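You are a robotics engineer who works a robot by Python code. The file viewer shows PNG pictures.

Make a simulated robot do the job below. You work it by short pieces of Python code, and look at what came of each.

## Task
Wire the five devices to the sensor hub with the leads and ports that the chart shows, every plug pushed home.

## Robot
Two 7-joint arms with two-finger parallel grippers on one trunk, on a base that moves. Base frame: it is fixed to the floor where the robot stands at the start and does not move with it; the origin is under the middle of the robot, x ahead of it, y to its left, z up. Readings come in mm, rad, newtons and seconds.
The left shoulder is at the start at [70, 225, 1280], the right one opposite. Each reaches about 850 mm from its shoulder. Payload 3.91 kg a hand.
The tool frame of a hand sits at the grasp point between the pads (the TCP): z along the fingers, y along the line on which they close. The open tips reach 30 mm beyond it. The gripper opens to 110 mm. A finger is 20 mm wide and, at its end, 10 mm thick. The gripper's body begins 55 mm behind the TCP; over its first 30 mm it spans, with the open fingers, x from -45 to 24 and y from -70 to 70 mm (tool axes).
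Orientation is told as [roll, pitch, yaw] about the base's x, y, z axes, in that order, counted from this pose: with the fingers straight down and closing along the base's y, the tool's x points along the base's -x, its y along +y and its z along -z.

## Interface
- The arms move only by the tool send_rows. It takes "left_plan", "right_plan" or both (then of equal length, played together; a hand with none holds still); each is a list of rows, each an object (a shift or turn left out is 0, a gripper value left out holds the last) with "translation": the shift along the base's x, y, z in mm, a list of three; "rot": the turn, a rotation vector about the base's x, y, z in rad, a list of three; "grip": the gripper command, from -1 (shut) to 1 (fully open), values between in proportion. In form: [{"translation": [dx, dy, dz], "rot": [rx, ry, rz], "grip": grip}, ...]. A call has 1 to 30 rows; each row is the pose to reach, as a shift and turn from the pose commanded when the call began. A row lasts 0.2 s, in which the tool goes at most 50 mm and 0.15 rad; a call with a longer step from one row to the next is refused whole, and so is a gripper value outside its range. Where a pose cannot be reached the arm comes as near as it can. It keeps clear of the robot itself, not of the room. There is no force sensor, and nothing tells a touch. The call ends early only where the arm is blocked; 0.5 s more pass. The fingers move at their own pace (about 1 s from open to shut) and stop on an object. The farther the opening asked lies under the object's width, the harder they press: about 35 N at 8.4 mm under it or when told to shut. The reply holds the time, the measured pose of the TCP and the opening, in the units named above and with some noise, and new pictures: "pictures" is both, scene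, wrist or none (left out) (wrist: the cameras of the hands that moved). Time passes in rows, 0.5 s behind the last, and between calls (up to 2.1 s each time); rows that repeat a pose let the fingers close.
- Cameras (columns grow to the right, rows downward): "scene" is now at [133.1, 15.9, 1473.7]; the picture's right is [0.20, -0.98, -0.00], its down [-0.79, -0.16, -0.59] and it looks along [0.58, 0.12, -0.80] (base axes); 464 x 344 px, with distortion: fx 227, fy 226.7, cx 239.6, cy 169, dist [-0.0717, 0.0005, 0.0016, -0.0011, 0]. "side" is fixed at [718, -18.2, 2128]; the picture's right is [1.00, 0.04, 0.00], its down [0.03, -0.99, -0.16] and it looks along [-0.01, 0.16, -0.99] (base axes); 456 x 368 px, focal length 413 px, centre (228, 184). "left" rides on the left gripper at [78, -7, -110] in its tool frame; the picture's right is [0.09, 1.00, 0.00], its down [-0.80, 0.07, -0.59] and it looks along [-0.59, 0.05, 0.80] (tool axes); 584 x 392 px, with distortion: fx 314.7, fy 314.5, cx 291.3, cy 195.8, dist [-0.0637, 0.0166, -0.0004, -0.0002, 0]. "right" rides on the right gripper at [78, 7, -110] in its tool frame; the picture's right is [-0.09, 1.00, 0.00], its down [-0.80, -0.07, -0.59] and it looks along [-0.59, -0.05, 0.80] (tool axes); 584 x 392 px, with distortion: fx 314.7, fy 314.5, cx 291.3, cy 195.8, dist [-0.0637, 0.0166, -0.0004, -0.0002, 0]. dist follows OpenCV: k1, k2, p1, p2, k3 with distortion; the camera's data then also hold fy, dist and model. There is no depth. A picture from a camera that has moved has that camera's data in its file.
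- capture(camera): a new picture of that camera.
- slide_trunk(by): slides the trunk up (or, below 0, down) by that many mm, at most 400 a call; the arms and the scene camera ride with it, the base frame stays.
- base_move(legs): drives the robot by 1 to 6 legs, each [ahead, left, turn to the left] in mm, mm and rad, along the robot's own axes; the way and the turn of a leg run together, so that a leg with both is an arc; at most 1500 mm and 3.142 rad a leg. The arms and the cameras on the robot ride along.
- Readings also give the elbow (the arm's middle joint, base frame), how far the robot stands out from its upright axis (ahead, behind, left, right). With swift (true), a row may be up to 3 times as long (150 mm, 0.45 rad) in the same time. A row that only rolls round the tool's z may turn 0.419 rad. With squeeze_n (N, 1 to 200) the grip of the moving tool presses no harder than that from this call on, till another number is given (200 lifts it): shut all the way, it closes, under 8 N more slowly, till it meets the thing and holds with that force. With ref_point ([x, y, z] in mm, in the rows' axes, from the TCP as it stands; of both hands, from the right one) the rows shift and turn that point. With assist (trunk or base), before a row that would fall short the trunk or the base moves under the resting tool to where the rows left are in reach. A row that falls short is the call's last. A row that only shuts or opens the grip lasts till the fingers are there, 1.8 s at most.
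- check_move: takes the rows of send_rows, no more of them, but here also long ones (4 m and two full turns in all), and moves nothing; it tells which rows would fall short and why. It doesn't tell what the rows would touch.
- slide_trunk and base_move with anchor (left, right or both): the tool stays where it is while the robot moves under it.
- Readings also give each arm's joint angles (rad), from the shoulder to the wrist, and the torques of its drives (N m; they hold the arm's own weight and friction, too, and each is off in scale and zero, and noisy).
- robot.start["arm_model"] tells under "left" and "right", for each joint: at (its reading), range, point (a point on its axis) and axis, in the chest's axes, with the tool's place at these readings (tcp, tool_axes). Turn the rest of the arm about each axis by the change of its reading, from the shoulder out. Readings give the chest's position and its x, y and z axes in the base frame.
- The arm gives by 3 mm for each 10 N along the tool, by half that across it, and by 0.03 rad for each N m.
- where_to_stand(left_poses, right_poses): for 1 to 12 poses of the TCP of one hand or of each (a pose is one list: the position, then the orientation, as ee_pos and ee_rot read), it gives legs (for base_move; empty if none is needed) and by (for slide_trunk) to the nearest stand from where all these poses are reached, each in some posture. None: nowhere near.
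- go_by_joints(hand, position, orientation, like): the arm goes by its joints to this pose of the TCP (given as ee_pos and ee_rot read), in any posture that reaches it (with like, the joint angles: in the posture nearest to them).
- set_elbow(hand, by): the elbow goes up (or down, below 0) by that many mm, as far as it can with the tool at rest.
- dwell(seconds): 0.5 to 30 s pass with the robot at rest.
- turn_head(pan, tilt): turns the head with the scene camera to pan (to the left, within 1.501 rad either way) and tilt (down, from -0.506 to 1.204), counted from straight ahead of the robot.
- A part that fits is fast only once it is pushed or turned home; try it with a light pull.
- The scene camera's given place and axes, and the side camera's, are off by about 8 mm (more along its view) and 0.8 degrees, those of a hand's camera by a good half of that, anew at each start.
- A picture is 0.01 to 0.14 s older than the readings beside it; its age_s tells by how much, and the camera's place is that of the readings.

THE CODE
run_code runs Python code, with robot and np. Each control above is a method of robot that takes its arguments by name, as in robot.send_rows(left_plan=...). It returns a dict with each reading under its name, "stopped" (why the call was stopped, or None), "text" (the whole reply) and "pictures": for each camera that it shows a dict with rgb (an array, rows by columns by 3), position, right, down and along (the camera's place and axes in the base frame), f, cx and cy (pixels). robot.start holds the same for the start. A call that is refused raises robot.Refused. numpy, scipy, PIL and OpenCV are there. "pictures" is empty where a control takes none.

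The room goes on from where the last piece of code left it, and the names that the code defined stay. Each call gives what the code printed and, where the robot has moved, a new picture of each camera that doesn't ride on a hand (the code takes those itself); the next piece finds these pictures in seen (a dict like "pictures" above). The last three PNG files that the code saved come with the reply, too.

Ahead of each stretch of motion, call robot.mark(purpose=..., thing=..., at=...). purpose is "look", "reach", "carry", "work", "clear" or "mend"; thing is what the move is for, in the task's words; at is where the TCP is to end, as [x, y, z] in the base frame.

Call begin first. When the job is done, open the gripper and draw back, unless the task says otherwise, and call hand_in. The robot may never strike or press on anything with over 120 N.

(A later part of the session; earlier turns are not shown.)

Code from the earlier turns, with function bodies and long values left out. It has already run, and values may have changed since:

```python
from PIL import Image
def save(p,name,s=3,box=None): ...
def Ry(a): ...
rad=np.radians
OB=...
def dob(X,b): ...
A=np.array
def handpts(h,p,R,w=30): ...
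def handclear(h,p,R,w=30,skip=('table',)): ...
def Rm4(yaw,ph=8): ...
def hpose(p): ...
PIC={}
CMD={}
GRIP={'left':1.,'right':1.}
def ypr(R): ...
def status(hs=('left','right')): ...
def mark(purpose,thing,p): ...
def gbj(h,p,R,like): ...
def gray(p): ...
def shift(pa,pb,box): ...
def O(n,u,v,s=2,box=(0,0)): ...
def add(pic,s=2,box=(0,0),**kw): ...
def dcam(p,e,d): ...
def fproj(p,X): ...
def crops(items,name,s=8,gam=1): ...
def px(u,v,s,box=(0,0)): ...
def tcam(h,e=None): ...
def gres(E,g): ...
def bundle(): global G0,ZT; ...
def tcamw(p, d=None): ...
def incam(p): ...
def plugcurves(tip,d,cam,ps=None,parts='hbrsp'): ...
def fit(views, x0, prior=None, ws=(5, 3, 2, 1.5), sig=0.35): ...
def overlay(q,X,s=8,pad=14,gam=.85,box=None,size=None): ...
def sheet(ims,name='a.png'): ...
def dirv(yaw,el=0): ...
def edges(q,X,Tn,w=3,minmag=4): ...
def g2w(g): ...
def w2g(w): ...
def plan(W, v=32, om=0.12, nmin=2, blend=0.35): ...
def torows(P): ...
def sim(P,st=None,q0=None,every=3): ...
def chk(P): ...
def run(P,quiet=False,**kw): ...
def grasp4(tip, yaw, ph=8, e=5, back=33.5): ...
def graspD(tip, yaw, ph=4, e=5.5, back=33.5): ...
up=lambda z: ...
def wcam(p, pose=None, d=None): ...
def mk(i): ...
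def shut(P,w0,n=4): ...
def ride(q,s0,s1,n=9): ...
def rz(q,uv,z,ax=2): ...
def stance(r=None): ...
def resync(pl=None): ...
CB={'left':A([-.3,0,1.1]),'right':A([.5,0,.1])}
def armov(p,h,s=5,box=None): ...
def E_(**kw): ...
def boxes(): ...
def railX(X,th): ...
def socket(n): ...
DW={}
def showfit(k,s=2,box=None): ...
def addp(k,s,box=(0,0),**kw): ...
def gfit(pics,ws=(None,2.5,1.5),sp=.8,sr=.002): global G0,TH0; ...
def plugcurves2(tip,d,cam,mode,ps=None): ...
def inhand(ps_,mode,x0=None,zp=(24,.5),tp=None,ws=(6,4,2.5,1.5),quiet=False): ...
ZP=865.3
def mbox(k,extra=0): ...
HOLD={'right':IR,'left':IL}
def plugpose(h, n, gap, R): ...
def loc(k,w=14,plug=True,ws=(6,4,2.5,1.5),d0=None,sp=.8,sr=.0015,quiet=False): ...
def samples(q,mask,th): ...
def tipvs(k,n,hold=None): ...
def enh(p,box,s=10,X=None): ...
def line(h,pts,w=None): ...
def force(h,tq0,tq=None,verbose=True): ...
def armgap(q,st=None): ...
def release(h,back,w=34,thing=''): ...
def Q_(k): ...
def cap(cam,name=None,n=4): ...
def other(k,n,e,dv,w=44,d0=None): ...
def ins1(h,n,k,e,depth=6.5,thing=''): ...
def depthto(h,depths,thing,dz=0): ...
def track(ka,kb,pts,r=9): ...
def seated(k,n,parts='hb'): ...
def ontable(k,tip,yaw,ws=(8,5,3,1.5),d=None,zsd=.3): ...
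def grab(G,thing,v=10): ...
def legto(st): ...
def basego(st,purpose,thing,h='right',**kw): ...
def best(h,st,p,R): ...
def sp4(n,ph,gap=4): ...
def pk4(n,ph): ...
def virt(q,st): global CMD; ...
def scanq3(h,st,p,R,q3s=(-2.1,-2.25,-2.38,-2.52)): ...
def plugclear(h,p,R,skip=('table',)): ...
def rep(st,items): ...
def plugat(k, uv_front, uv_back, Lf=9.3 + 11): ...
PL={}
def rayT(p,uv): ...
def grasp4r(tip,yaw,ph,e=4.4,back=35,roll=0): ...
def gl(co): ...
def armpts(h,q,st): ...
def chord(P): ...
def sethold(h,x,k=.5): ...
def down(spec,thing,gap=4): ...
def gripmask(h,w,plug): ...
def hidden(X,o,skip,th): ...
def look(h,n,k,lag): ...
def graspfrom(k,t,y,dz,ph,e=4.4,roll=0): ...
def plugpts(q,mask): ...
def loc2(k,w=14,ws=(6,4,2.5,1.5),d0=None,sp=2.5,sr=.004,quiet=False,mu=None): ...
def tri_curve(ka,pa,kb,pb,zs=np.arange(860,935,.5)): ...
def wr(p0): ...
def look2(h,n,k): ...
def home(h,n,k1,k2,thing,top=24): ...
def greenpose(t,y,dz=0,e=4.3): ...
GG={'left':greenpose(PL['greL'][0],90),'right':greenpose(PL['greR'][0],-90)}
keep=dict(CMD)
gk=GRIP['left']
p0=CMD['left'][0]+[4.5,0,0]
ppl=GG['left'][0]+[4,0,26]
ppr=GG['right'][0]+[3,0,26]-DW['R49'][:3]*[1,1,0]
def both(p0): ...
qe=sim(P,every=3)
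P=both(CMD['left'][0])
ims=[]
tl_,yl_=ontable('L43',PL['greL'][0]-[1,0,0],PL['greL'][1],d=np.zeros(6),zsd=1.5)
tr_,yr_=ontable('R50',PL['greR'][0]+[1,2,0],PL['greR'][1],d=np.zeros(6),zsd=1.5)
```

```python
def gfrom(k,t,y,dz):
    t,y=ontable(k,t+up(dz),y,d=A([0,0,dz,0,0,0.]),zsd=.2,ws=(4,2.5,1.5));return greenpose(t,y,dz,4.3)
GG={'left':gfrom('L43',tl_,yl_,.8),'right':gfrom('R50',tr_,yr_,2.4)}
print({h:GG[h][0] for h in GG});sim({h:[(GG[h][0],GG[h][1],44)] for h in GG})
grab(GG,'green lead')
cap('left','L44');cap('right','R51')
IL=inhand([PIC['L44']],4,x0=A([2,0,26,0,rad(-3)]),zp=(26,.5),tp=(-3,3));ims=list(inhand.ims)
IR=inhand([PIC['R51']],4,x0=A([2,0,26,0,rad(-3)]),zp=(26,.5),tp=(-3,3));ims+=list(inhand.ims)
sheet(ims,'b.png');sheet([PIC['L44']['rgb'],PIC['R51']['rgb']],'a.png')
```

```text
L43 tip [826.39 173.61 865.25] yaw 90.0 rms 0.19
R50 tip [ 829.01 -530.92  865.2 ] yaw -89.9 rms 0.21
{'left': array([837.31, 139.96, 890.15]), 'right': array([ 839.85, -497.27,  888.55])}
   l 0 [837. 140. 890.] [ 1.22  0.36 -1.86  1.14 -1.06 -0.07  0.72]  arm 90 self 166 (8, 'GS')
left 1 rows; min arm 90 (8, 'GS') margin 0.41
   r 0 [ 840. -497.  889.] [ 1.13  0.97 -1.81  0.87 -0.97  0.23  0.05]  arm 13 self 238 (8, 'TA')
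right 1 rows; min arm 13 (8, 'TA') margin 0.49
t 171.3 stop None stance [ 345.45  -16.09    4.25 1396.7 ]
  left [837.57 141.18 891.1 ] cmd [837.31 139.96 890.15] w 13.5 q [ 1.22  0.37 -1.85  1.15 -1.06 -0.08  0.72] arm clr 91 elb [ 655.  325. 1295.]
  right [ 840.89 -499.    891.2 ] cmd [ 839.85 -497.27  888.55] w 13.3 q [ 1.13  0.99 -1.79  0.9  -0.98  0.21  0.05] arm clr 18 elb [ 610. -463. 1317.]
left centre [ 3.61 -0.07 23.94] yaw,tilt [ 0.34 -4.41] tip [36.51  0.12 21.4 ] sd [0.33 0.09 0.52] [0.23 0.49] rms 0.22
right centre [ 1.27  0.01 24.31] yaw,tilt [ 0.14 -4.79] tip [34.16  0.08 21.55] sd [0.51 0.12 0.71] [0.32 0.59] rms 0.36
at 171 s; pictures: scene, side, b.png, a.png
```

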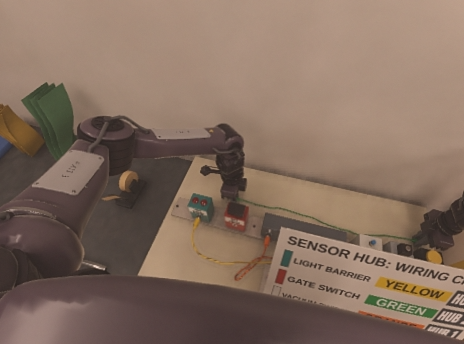

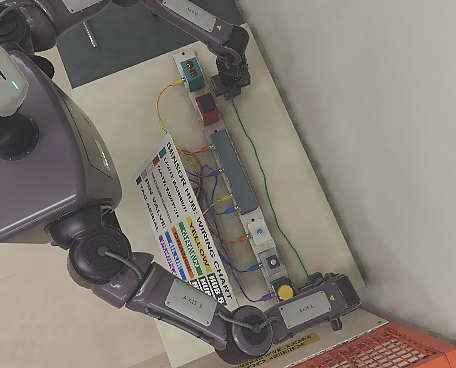

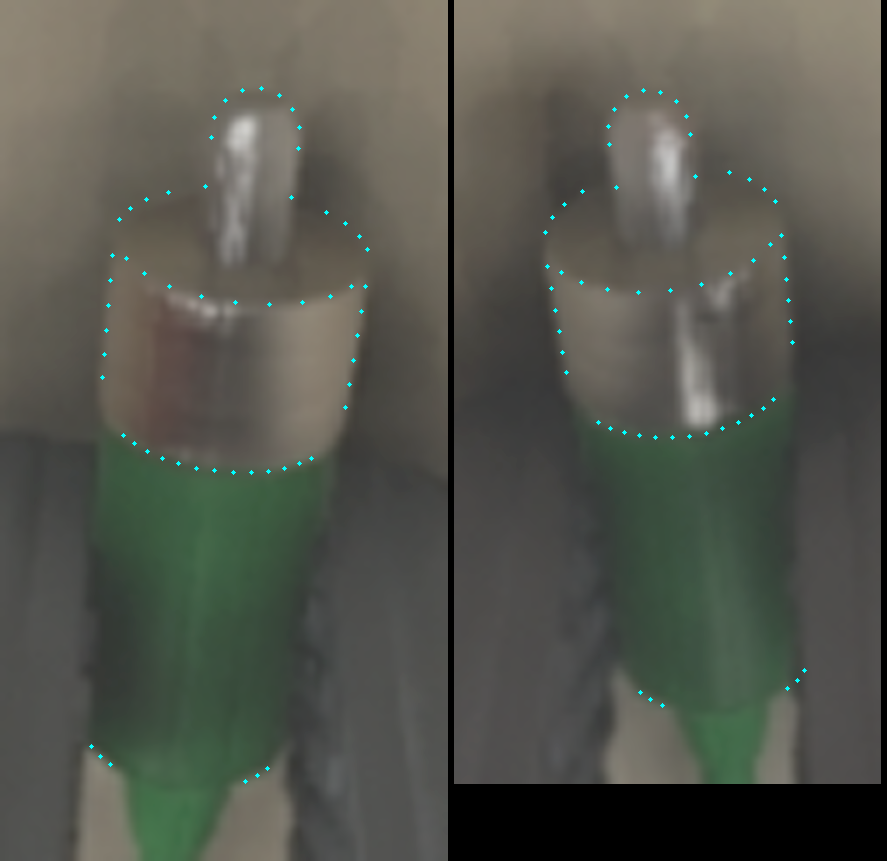

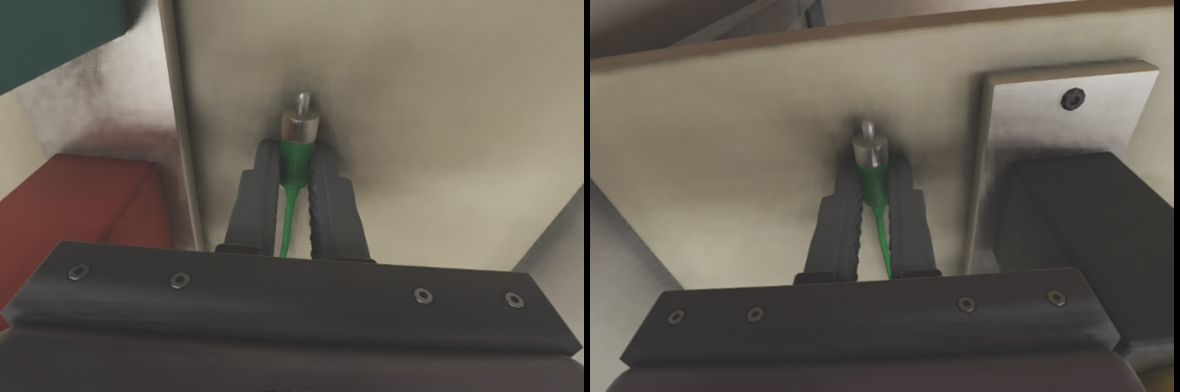

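```python
sethold('left',IL);sethold('right',IR)
Rr=Rm4(0,5);pr=plugpose('right','H2',9,Rr)+up(45)
r2=Ry(rad(2))
W={'left':[(A([843,139,955.]),r2@Rm4(90,3),None),(A([840,200,1056.]),Rm4(88,5),None),(A([745,258,1070.]),Rm4(73,6),None),(A([665,264,1048.]),Rm4(28,6),None),(A([655,264,1028.]),Rm4(14,5),None),(A([660,258,1015.]),Rm4(8,5),None)],
   'right':[(A([845,-494,955.]),r2@Rm4(-90,3),None),(A([842,-428,1056.]),Rm4(-88,4),None),(A([750,-365,1070.]),Rm4(-73,6),None),(A([690,-310,1046.]),Rm4(-25,7),None),(A([686,-160,1014.]),Rm4(-5,6),None),(pr,Rr,None)]}
P=plan(W,v=32,om=.13);qe=sim(P,every=2);print(chord(P));print(chord({h:[CMD[h]] for h in CMD}))
print([plugclear('left',*a[:2]) for a in P['left']]);print([plugclear('right',*a[:2]) for a in P['right']]);print(armgap(qe))
P2={'right':[(plugpose('right','H2',g,Rr),Rr,0) for g in(4,-9)]};q2=sim(P2,q0=qe,every=1);print(armgap({'left':qe['left'],'right':q2['right']}))
```

```text
l 0 [838. 140. 896.] [ 1.23  0.37 -1.85  1.15 -1.07 -0.07  0.72]  arm 89 self 168 (8, 'GS')
   l 2 [842. 141. 945.] [ 1.31  0.42 -1.81  1.27 -1.16 -0.06  0.77]  arm 85 self 179 (29, 'topGS')
   l 4 [ 842.  166. 1000.] [ 1.4   0.55 -1.76  1.42 -1.24 -0.04  0.78]  arm 89 self 198 (50, 'GS')
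   l 6 [ 831.  201. 1049.] [ 1.49  0.7  -1.73  1.57 -1.3   0.    0.73]  arm 105 self 216 (67, 'topLB')
   l 8 [ 783.  235. 1064.] [ 1.52  0.9  -1.73  1.79 -1.32  0.01  0.61]  arm 151 self 230 (62, 'topLB')
   l 10 [ 736.  257. 1066.] [ 1.53  1.05 -1.76  1.95 -1.33 -0.    0.4 ]  arm 191 self 207 (63, 'topLB')
   l 12 [ 709.  261. 1060.] [ 1.53  1.1  -1.79  2.03 -1.33 -0.02  0.19]  arm 211 self 186 (57, 'topLB')
   l 14 [ 685.  263. 1053.] [ 1.53  1.14 -1.82  2.09 -1.33 -0.05 -0.02]  arm 228 self 168 (60, 'topLB')
   l 16 [ 665.  264. 1044.] [ 1.52  1.16 -1.85  2.14 -1.33 -0.09 -0.22]  arm 243 self 155 (68, 'LB')
   l 18 [ 659.  264. 1036.] [ 1.5   1.16 -1.87  2.15 -1.31 -0.13 -0.33]  arm 246 self 152 (68, 'LB')
   l 20 [ 656.  263. 1028.] [ 1.49  1.15 -1.89  2.15 -1.3  -0.15 -0.42]  arm 243 self 152 (66, 'LB')
   l 22 [ 658.  261. 1021.] [ 1.48  1.12 -1.9   2.13 -1.28 -0.17 -0.47]  arm 239 self 154 (62, 'LB')
   l 24 [ 660.  258. 1016.] [ 1.47  1.1  -1.91  2.12 -1.27 -0.18 -0.51]  arm 236 self 157 (59, 'LB')
   l 25 [ 660.  258. 1015.] [ 1.47  1.1  -1.91  2.11 -1.27 -0.18 -0.52]  arm 235 self 157 (58, 'LB')
left 26 rows; min arm 85 (8, 'GS') margin 0.13
   r 0 [ 840. -497.  895.] [ 1.13  0.99 -1.79  0.89 -0.99  0.22  0.05]  arm 16 self 240 (9, 'TA')
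   r 2 [ 844. -493.  945.] [ 1.24  1.08 -1.77  1.04 -1.1   0.16  0.07]  arm 48 self 252 (31, 'topTA')
   r 4 [ 844. -464. 1000.] [ 1.35  1.18 -1.72  1.26 -1.22  0.09  0.15]  arm 59 self 263 (46, 'topTA')
   r 6 [ 833. -427. 1049.] [ 1.43  1.25 -1.67  1.48 -1.32  0.05  0.24]  arm 49 self 270 (60, 'topTA')
   r 8 [ 786. -390. 1064.] [ 1.45  1.37 -1.66  1.75 -1.35  0.03  0.26]  arm 35 self 280 (50, 'topPV')
   r 10 [ 744. -359. 1066.] [ 1.44  1.43 -1.67  1.95 -1.36  0.01  0.16]  arm 29 self 241 (52, 'topPV')
   r 12 [ 723. -340. 1059.] [ 1.43  1.43 -1.68  2.03 -1.36 -0.02 -0.02]  arm 30 self 216 (51, 'topVS')
   r 14 [ 705. -322. 1052.] [ 1.41  1.41 -1.71  2.09 -1.36 -0.05 -0.19]  arm 32 self 193 (43, 'topVS')
   r 16 [ 690. -281. 1040.] [ 1.39  1.3  -1.73  2.15 -1.35 -0.1  -0.28]  arm 39 self 162 (49, 'gusR')
   r 18 [ 688. -220. 1027.] [ 1.36  1.08 -1.75  2.15 -1.34 -0.16 -0.23]  arm 36 self 140 (52, 'hub')
   r 20 [ 686. -159. 1012.] [ 1.34  0.85 -1.76  2.09 -1.35 -0.21 -0.17]  arm 36 self 139 (43, 'hub')
   r 22 [684. -98. 995.] [ 1.3   0.62 -1.77  1.98 -1.34 -0.25 -0.11]  arm 40 self 149 (28, 'gusL')
   r 24 [683. -50. 980.] [ 1.27  0.45 -1.78  1.87 -1.33 -0.27 -0.09]  arm 33 self 153 (31, 'gusL')
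   r 25 [683. -44. 978.] [ 1.27  0.43 -1.78  1.85 -1.33 -0.27 -0.08]  arm 32 self 153 (35, 'gusL')
right 26 rows; min arm 16 (9, 'TA') margin 0.11
[(615, 838, 871), (614, 840, 889), (612, 842, 920), (610, 842, 949), (609, 842, 976), (607, 841, 1002), (605, 831, 1025), (603, 807, 1036), (602, 779, 1041), (600, 751, 1043), (596, 729, 1042), (592, 713, 1040), (588, 699, 1036), (585, 686, 1033), (582, 673, 1029), (573, 662, 1025), (554, 653, 1019), (527, 649, 1013), (500, 647, 1008), (472, 646, 1002), (444, 645, 996), (415, 644, 990), (385, 644, 984), (355, 645, 977), (338, 645, 974), (332, 645, 972)]
[(616, 838, 864)]
[(56, 'GS'), (57, 'GS'), (60, 'GS'), (60, 'GS'), (63, 'GS'), (72, 'LB'), (79, 'LB'), (72, 'topLB'), (63, 'topLB'), (63, 'topLB'), (62, 'topLB'), (62, 'topLB'), (61, 'topLB'), (62, 'topLB'), (62, 'topLB'), (63, 'topLB'), (64, 'LB'), (62, 'LB'), (60, 'LB'), (57, 'LB'), (54, 'LB'), (50, 'LB'), (47, 'LB'), (43, 'LB'), (40, 'LB'), (40, 'LB')]
[(56, 'TA'), (58, 'TA'), (60, 'TA'), (60, 'TA'), (60, 'topTA'), (65, 'topTA'), (71, 'topTA'), (62, 'topPV'), (52, 'topPV'), (51, 'topPV'), (49, 'topPV'), (46, 'topPV'), (44, 'topPV'), (45, 'topPV'), (49, 'topPV'), (42, 'topVS'), (37, 'topVS'), (41, 'topVS'), (46, 'hub'), (40, 'hub'), (34, 'hub'), (27, 'hub'), (19, 'hub'), (11, 'hub'), (8, 'hub'), (8, 'hub')]
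184.90344610534524
   r 0 [688. -44. 933.] [ 1.2   0.4  -1.83  1.73 -1.23 -0.31 -0.19]  arm 20 self 158 (26, 'hub')
   r 1 [701. -44. 933.] [ 1.21  0.39 -1.83  1.69 -1.23 -0.29 -0.22]  arm 23 self 164 (13, 'hub')
right 2 rows; min arm 20 (13, 'hub') margin 0.23
189.5838422541519
at 171 s; pictures: none, as the robot has not moved
```

```python
txt=robot.check_move(**torows(P))['text'];print(txt);assert 'every row' in txt
mark('carry','green lead',pr);run(P)
cap('left','L45');cap('right','R52')
SEAT=['H1','H5','H6','VS','PV','LB','H3','TA']
p=PIC['R52'];mu=np.r_[(p['read'][0]-p['pose'][0]+hpose(p)[0]+hpose(p)[1]@CB['right']-p['pose'][0])/2,0,0,0]
im=loc2('R52',d0=mu,mu=mu,sp=1.5)
IL=inhand([PIC['L45']],4,x0=HOLD['left'][0],zp=(25,.5),tp=(-4,3));ims=list(inhand.ims)
IR=inhand([PIC['R52']],4,x0=HOLD['right'][0],zp=(25,.5),tp=(-4,3));ims+=list(inhand.ims)
sheet(ims+[PIC['L45']['rgb']],'a.png');sheet([im],'b.png')
```

```text
every row is in reach
t 177.6 stop None stance [ 343.32  -13.28    4.25 1398.7 ]
  left [ 661.29  257.93 1016.6 ] cmd [ 660.  258. 1015.] w 13.4 q [ 1.54  1.08 -1.99  2.12 -1.24 -0.16 -0.5 ] arm clr 235 elb [ 533.  484. 1386.]
  right [682.95 -44.54 981.2 ] cmd [682.83 -44.22 977.66] w 13.3 q [ 1.38  0.42 -1.9   1.89 -1.24 -0.21 -0.04] arm clr 26 elb [ 711. -316. 1337.]
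R52 d [ 0.64 -0.46  3.96] [-0.01  0.04 -0.18] sd [0.15 0.25 0.27] 113 48 med 0.23 read-cmd [ 0.11 -0.33  3.54] cam-cmd [0.06 0.8  3.65]
left centre [ 3.02 -0.05 24.79] yaw,tilt [-0.25 -3.81] tip [35.95 -0.19 22.6 ] sd [0.2  0.09 0.33] [0.25 0.41] rms 0.30
right centre [ 0.34 -0.22 25.65] yaw,tilt [ 0.38 -3.94] tip [33.26  0.   23.39] sd [0.3  0.13 0.47] [0.32 0.4 ] rms 0.25
at 178 s; pictures: scene, side, a.png, b.png
```

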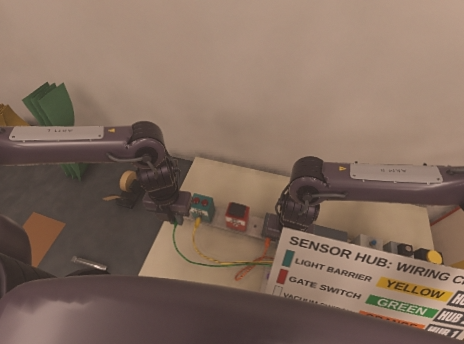

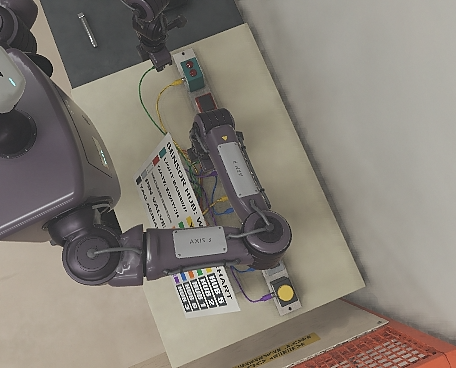

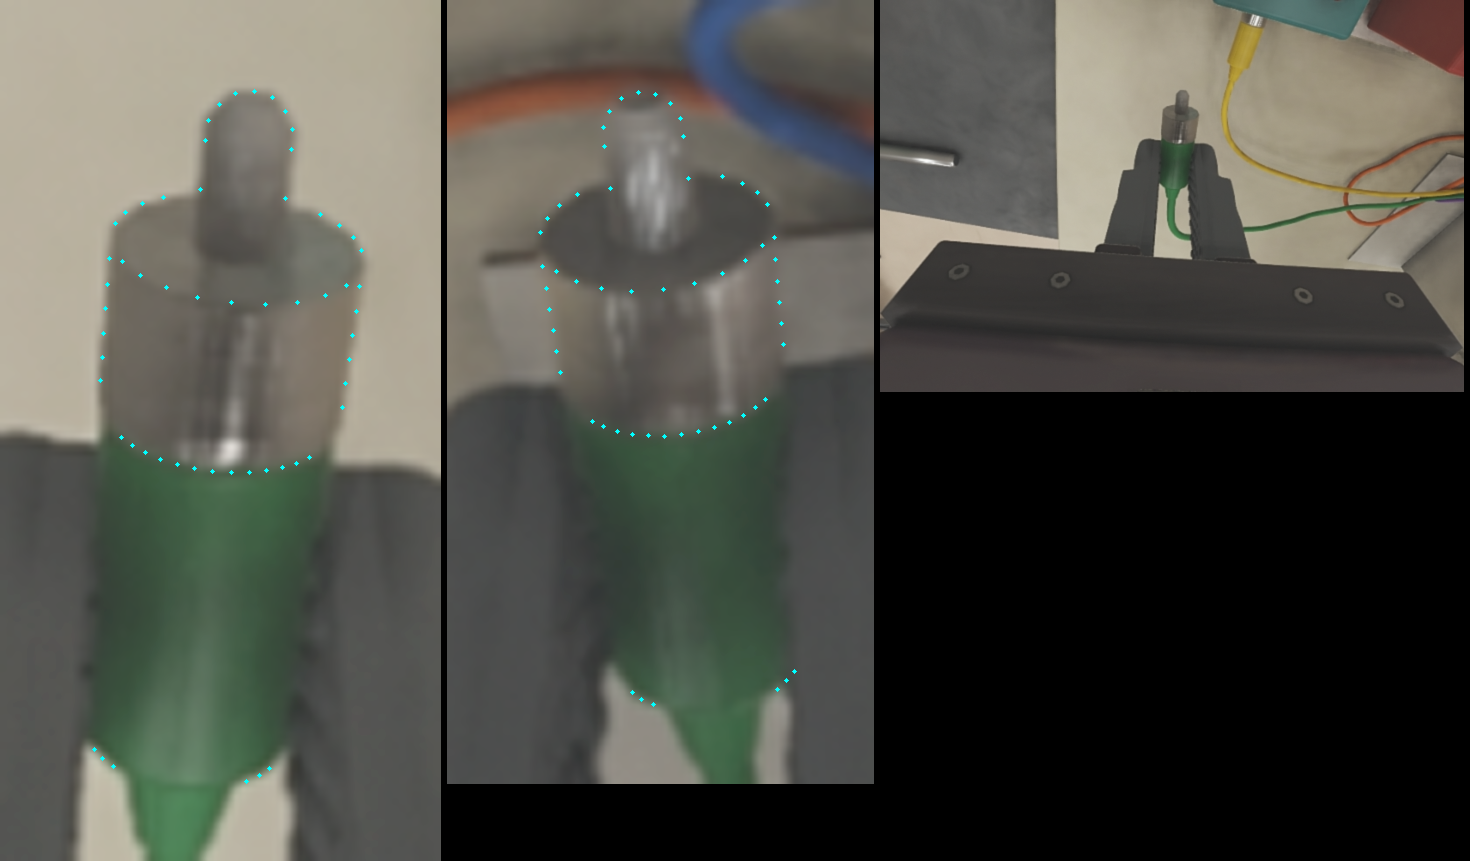

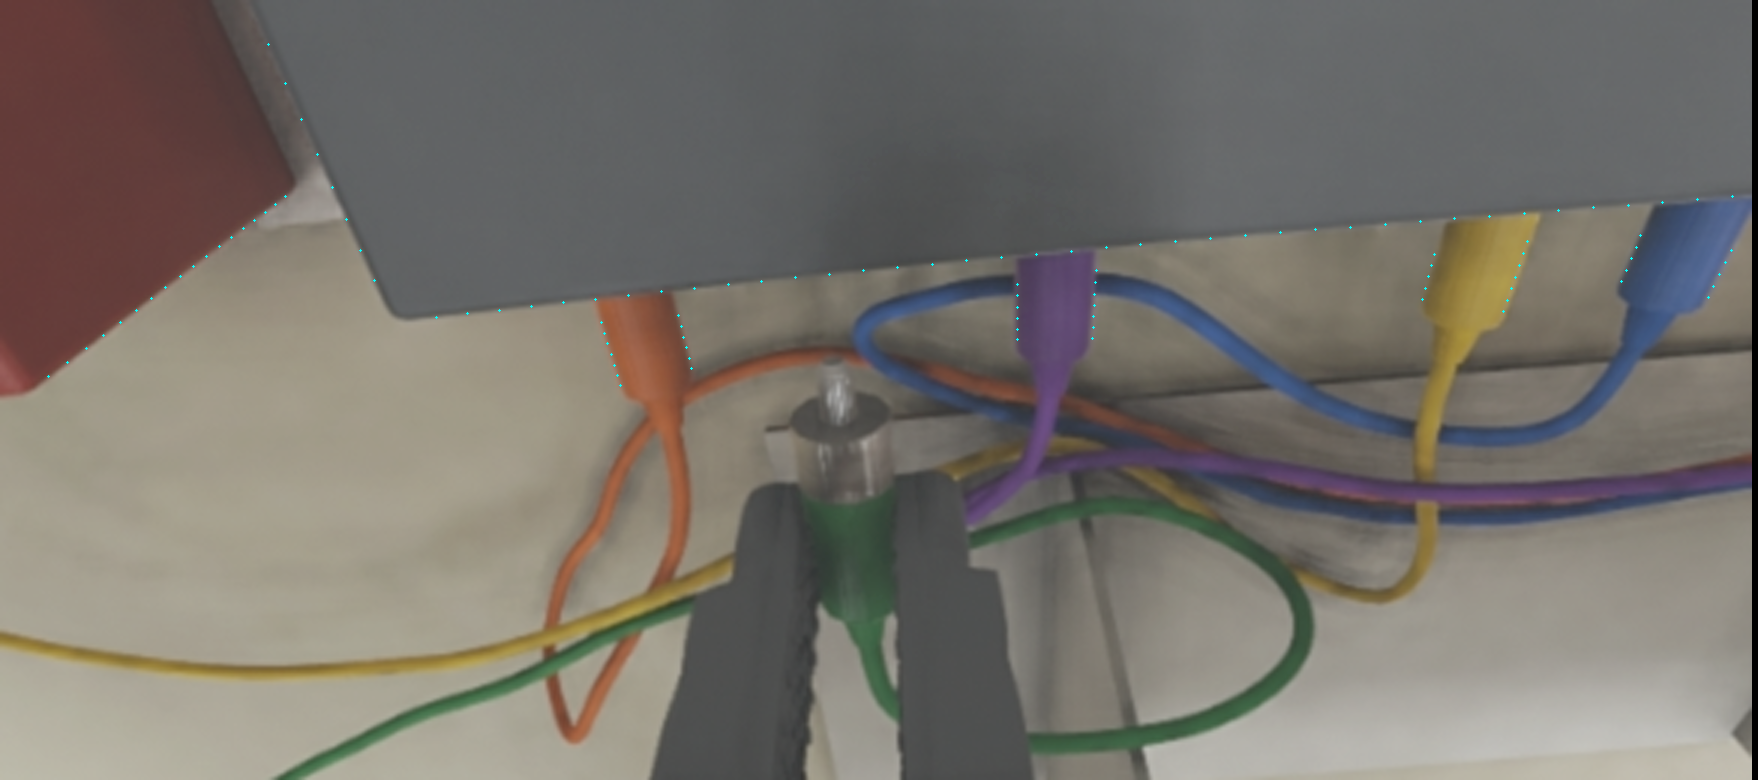

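```python
sethold('left',IL);sethold('right',IR)
Rr=Rm4(0.3,4.5)
down({'right':('H2',Rr,DW['R52'][:3]*[1,1,.95])},'green lead',gap=4.5)
cap('right','R53')
im=loc2('R53',w=0,d0=DW['R52'],mu=DW['R52'],sp=1.2,sr=.003);print(tipvs('R53','H2'));sheet([im],'b.png')
```

```text
right 5 rows; min arm 25 (26, 'hub') margin 0.24
[(8, 'hub'), (8, 'hub'), (6, 'hub'), (4, 'hub'), (4, 'hub')]
t 178.9 stop None stance [ 343.4   -13.09    4.25 1398.7 ]
  right [688.58 -44.21 933.1 ] cmd [687.52 -44.   930.37] w 13.3 q [ 1.3   0.38 -1.95  1.76 -1.15 -0.26 -0.14] arm clr 31 elb [ 712. -305. 1317.]
R53 d [ 1.43 -0.44  2.63] [-0.24  0.11 -0.2 ] sd [0.13 0.22 0.22] 54 4 med 0.30 read-cmd [ 1.05 -0.22  2.73] cam-cmd [ 2.   -0.48  2.56]
(array([-3.76, -0.19, -1.19]), array([ 1.  , -0.  , -0.01]))
at 179 s; pictures: scene, side, b.png
```

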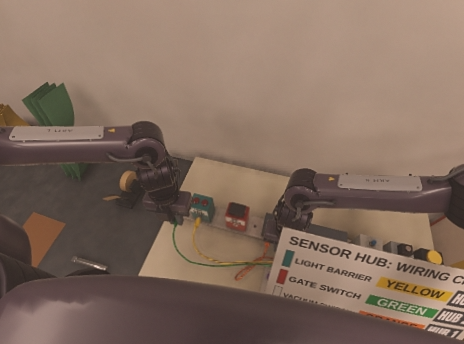

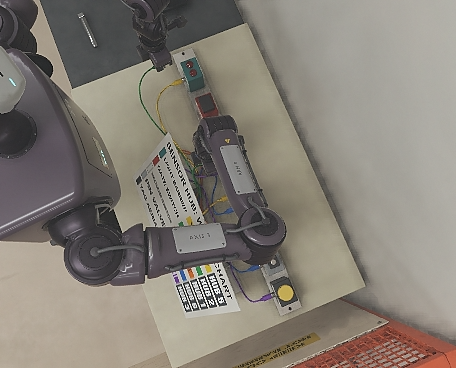

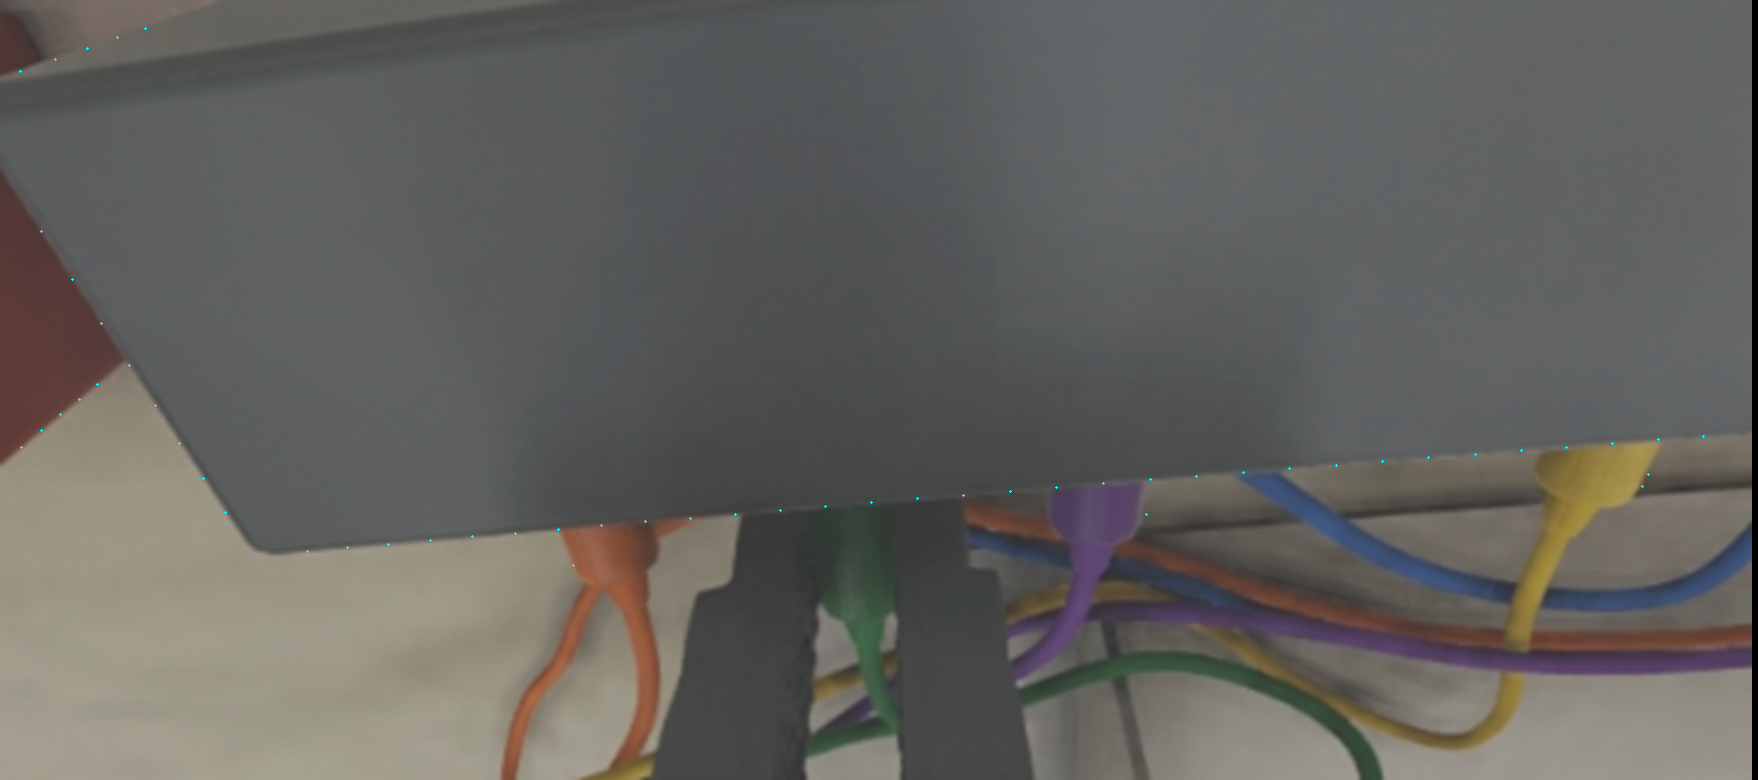

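```python
ins1('right','H2','R53',A([-3.8,-.15,-1.1]),thing='green lead into hub port 2')
look2('right','H2','R54');status(['right']);sheet([look2.im],'b.png')
```

```text
R54 cmd depth 6.5 tip-socket [ 2.32  0.35 -0.16] by reading [ 2.32 -0.32  0.63] F [ 5.14  0.15 -2.05] w 13.3
t 180.2 stop None stance [ 342.58  -12.72    4.25 1398.2 ]
  right [694.72 -44.45 935.  ] cmd [697.82 -43.85 931.47] w 13.3 q [ 1.3   0.38 -1.95  1.74 -1.15 -0.25 -0.16] arm clr 37 elb [ 708. -305. 1316.]
at 180 s; pictures: scene, side, b.png
```

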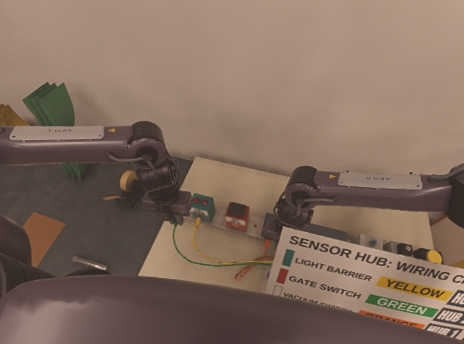

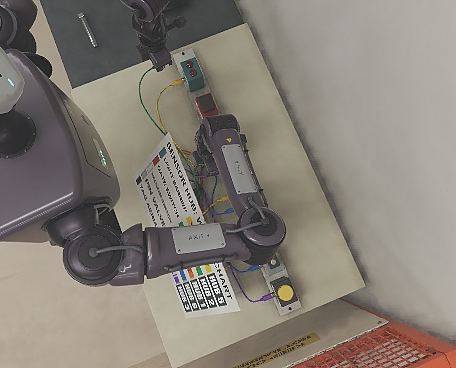

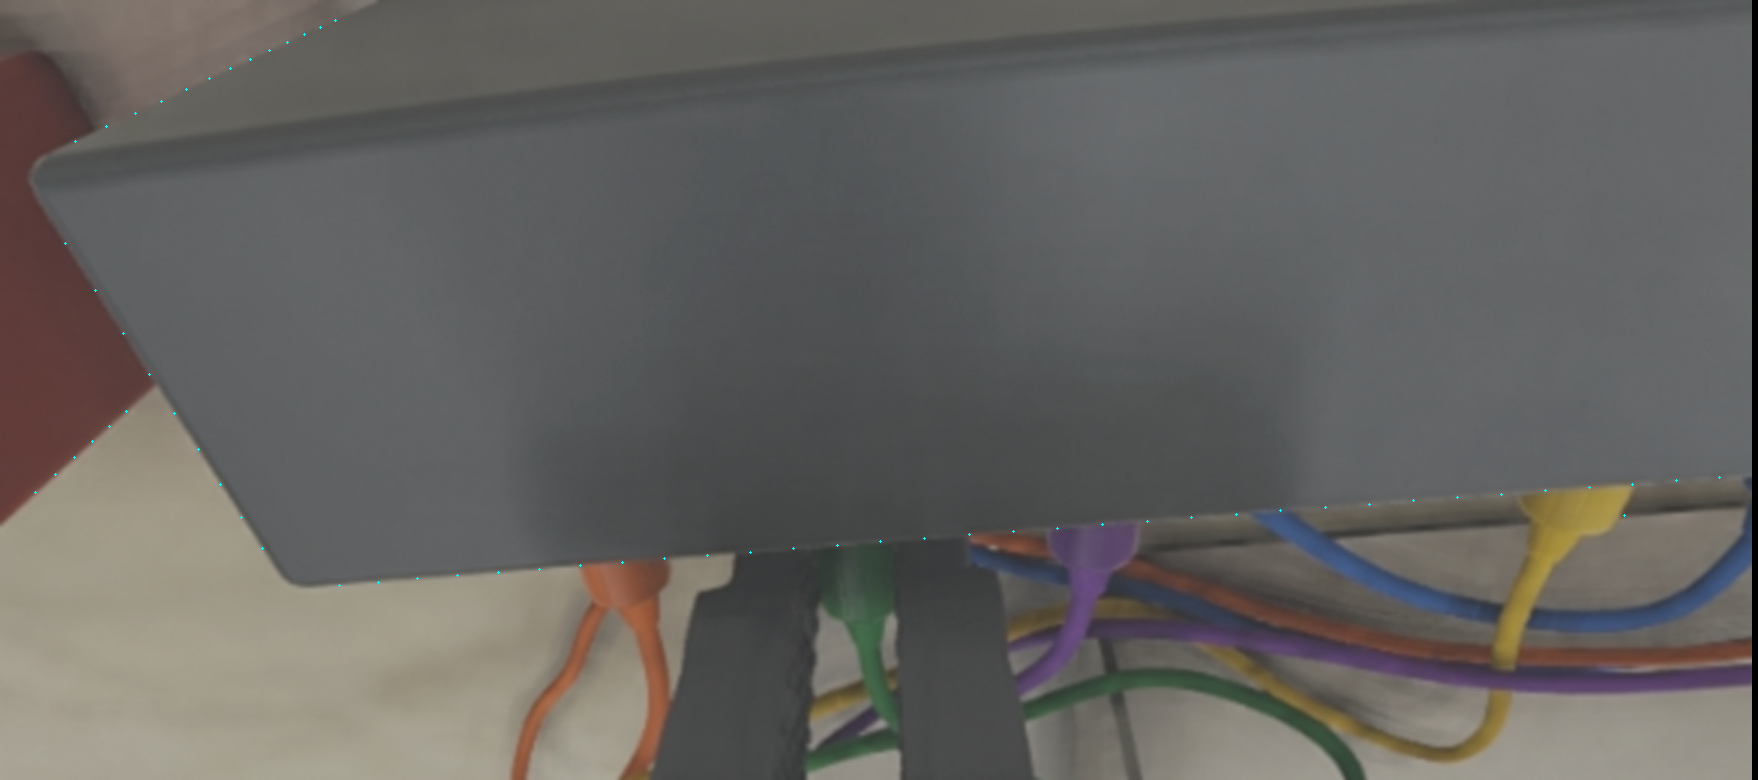

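```python
home('right','H2','R55','R56','green lead into hub port 2',top=24.5)
```

```text
R55 cmd depth 24.5 tip-socket [ 8.97  0.41 -0.66] by reading [ 9.25 -1.56  0.24] F [23.5   2.2  -4.26] w 13.3
R56 cmd depth 6.0 tip-socket [ 9.21  0.37 -0.69] by reading [10.46 -0.63 -1.58] F [-4.71 -0.74  1.72] w 13.3
t 182.8 stop None stance [ 345.21  -12.48    4.25 1397.8 ]
  right [702.71 -44.96 932.6 ] cmd [697.32 -43.85 931.47] w 13.3 q [ 1.32  0.37 -1.97  1.74 -1.14 -0.24 -0.15] arm clr 40 elb [ 715. -305. 1318.]
at 183 s; pictures: scene, side, b.png
```

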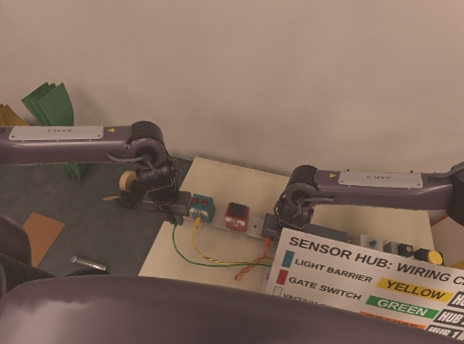

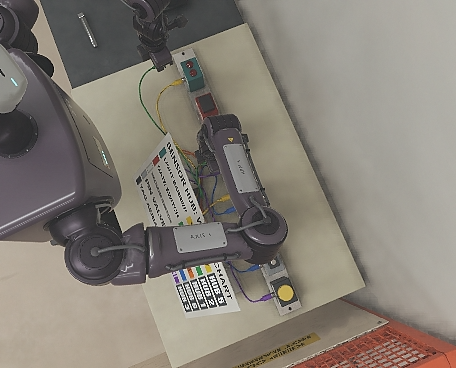

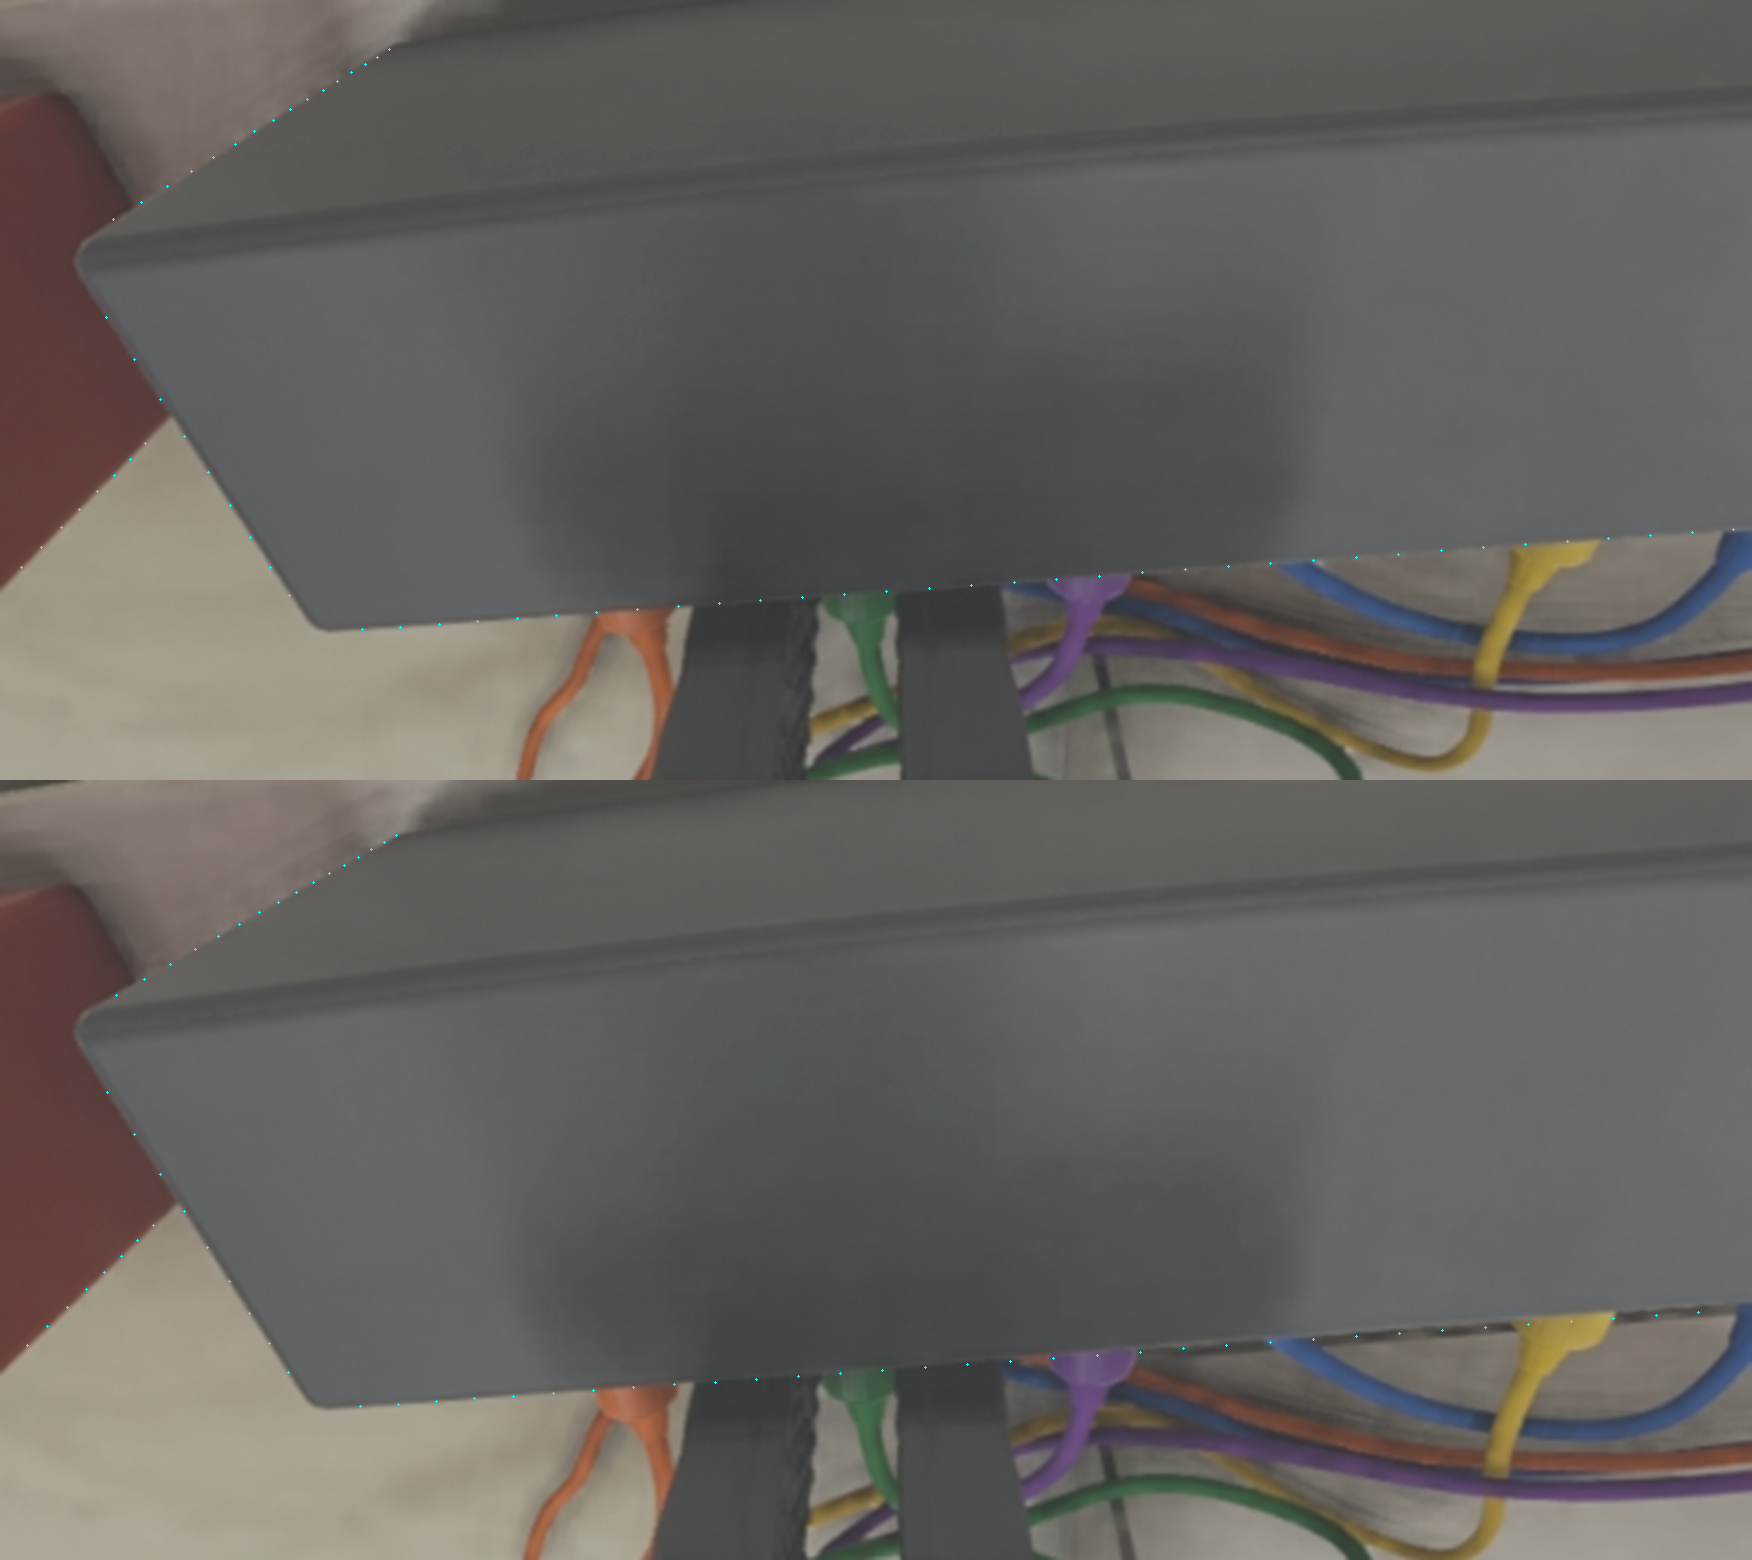

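```python
keep=dict(CMD);gk=GRIP['right'];p0=CMD['right'][0]+[4.2,0,0];CMD['right']=(p0,CMD['right'][1]);GRIP['right']=w2g(26)
Rl=Rm4(0.1,3.8);pl=plugpose('left','GS',9,Rl)+up(48)
def both(p0):
    WR=[(p0+[-3,0,60],Rm4(0,5),None),(A([712,-85,1030.]),Rm4(-5,2),None),(A([760,-170,1090.]),Rm4(-15,-10),80),(A([790,-210,1140.]),Rm4(-20,-22),110)]
    a=CMD['left'][0];WL=[(a,CMD['left'][1],None),(A([662,235,1012.]),Rm4(6,5),None),(A([672,150,1000.]),Rm4(2,4),None),(pl,Rl,None)]
    return plan({'left':WL,'right':WR},v=30,om=.12)
P=both(p0);qe=sim(P,every=2);print([plugclear('left',*a[:2]) for a in P['left']])
print([round(armgap(sim({h:P[h][:i] for h in P},every=0))) for i in(4,8,12)],armgap(qe))
P2={'left':[(plugpose('left','GS',g,Rl),Rl,0) for g in(4,-9.5)]};q2=sim(P2,q0=qe,every=1)
CMD.update(keep);GRIP['right']=gk
```

```text
l 0 [ 660.  258. 1015.] [ 1.54  1.08 -1.99  2.12 -1.23 -0.16 -0.5 ]  arm 234 self 156 (58, 'LB')
   l 2 [ 660.  257. 1015.] [ 1.54  1.07 -1.99  2.12 -1.23 -0.16 -0.5 ]  arm 234 self 156 (58, 'LB')
   l 4 [ 662.  237. 1012.] [ 1.52  1.   -1.98  2.11 -1.23 -0.17 -0.46]  arm 214 self 151 (56, 'LB')
   l 6 [ 666.  199. 1007.] [ 1.49  0.86 -1.97  2.09 -1.22 -0.19 -0.37]  arm 178 self 147 (53, 'LB')
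   l 8 [ 671.  157. 1000.] [ 1.46  0.71 -1.95  2.05 -1.22 -0.2  -0.3 ]  arm 138 self 150 (45, 'GS')
   l 10 [677. 120. 987.] [ 1.43  0.57 -1.94  1.97 -1.22 -0.21 -0.26]  arm 103 self 155 (38, 'GS')
   l 12 [680. 105. 981.] [ 1.41  0.52 -1.94  1.93 -1.21 -0.22 -0.25]  arm 90 self 157 (35, 'GS')
left 13 rows; min arm 90 (35, 'GS') margin 0.23
   r 0 [701. -44. 937.] [ 1.32  0.37 -1.96  1.73 -1.14 -0.22 -0.16]  arm 43 self 167 (12, 'hub')
   r 2 [699. -45. 982.] [ 1.4   0.41 -1.9   1.84 -1.23 -0.17 -0.08]  arm 41 self 166 (18, 'hub')
   r 4 [ 711.  -80. 1024.] [ 1.48  0.55 -1.86  1.98 -1.29 -0.16 -0.01]  arm 46 self 156 (44, 'hub')
   r 6 [ 733. -121. 1056.] [ 1.56  0.7  -1.85  2.08 -1.33 -0.2   0.03]  arm 53 self 157 (75, 'hub')
   r 8 [ 756. -163. 1086.] [ 1.64  0.84 -1.84  2.15 -1.37 -0.24  0.05]  arm 67 self 163 (77, 'chart')
   r 10 [ 780. -197. 1124.] [ 1.74  0.93 -1.84  2.21 -1.44 -0.31  0.1 ]  arm 83 self 159 (77, 'chart')
   r 12 [ 790. -210. 1140.] [ 1.83  0.94 -1.9   2.24 -1.44 -0.33  0.13]  arm 90 self 157 (80, 'chart')
right 13 rows; min arm 40 (12, 'hub') margin 0.03
[(39, 'LB'), (39, 'LB'), (39, 'LB'), (38, 'LB'), (36, 'LB'), (33, 'LB'), (29, 'LB'), (28, 'LB'), (29, 'GS'), (15, 'GS'), (10, 'GS'), (8, 'GS'), (7, 'GS')]
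left 4 rows; min arm 226 (57, 'LB') margin 0.23
right 4 rows; min arm 40 (12, 'hub') margin 0.20
left 8 rows; min arm 158 (50, 'LB') margin 0.23
right 8 rows; min arm 40 (12, 'hub') margin 0.12
left 12 rows; min arm 94 (36, 'GS') margin 0.23
right 12 rows; min arm 40 (12, 'hub') margin 0.03
[193, 202, 199] 197.90801925871412
   l 0 [685. 105. 933.] [ 1.33  0.48 -1.99  1.8  -1.12 -0.26 -0.35]  arm 94 self 165 (17, 'topGS')
   l 1 [699. 105. 933.] [ 1.33  0.46 -1.99  1.76 -1.12 -0.24 -0.37]  arm 100 self 171 (7, 'topGS')
left 2 rows; min arm 94 (7, 'topGS') margin 0.35
at 183 s; pictures: none, as the robot has not moved
```

```python
release('right',[4.2,0,0],26,'green lead')
def both(p0):
    WR=[(p0+[-3,0,60],Rm4(0,5),None),(A([712,-85,1030.]),Rm4(-5,2),None),(A([765,-170,1080.]),Rm4(-15,-8),80),(A([800,-215,1115.]),Rm4(-20,-18),110)]
    a=CMD['left'][0];WL=[(a,CMD['left'][1],None),(A([662,235,1012.]),Rm4(6,5),None),(A([672,150,1000.]),Rm4(2,4),None),(pl,Rl,None)]
    return plan({'left':WL,'right':WR},v=30,om=.12)
P=both(CMD['right'][0]);sim(P,every=0)
txt=robot.check_move(**torows(P))['text'];print(txt);assert 'every row' in txt
mark('carry','green lead',pl);run(P)
SEAT.append('H2')
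cap('left','L46');cap('right','R57')
im=loc2('L46',d0=[1,1,1,0,0,0],sp=2.)
IL=inhand([PIC['L46']],4,x0=HOLD['left'][0],zp=(25,.5),tp=(-4,3));IL=inhand([PIC['L45'],PIC['L46']],4,x0=HOLD['left'][0],zp=(25,.5),tp=(-4,3))
sheet([im],'b.png');save(PIC['R57'],'a.png',2)
```

```text
left 12 rows; min arm 90 (35, 'GS') margin 0.23
right 12 rows; min arm 39 (12, 'hub') margin 0.06
every row is in reach
t 187.4 stop None stance [ 344.74  -15.23    4.25 1394.7 ]
  left [682.34 107.49 984.  ] cmd [680.07 105.35 981.14] w 13.4 q [ 1.44  0.53 -1.94  1.95 -1.22 -0.2  -0.25] arm clr 92 elb [ 652.  369. 1352.]
  right [ 799.55 -215.76 1117.  ] cmd [ 800. -215. 1115.] w 107.2 q [ 1.89  0.93 -2.02  2.16 -1.33 -0.26  0.06] arm clr 95 elb [ 633. -449. 1449.]
L46 d [2.57 0.78 2.72] [ 0.16  0.09 -0.16] sd [0.13 0.16 0.17] 109 59 med 0.19 read-cmd [2.27 2.13 2.86] cam-cmd [-0.23  1.67  2.07]
left centre [ 3.01 -0.02 24.79] yaw,tilt [-0.18 -3.9 ] tip [35.94 -0.13 22.54] sd [0.21 0.09 0.35] [0.26 0.55] rms 0.36
left centre [ 3.02 -0.03 24.77] yaw,tilt [-0.22 -3.84] tip [35.95 -0.16 22.56] sd [0.15 0.06 0.26] [0.18 0.33] rms 0.36
at 187 s; pictures: scene, side, b.png, a.png
```

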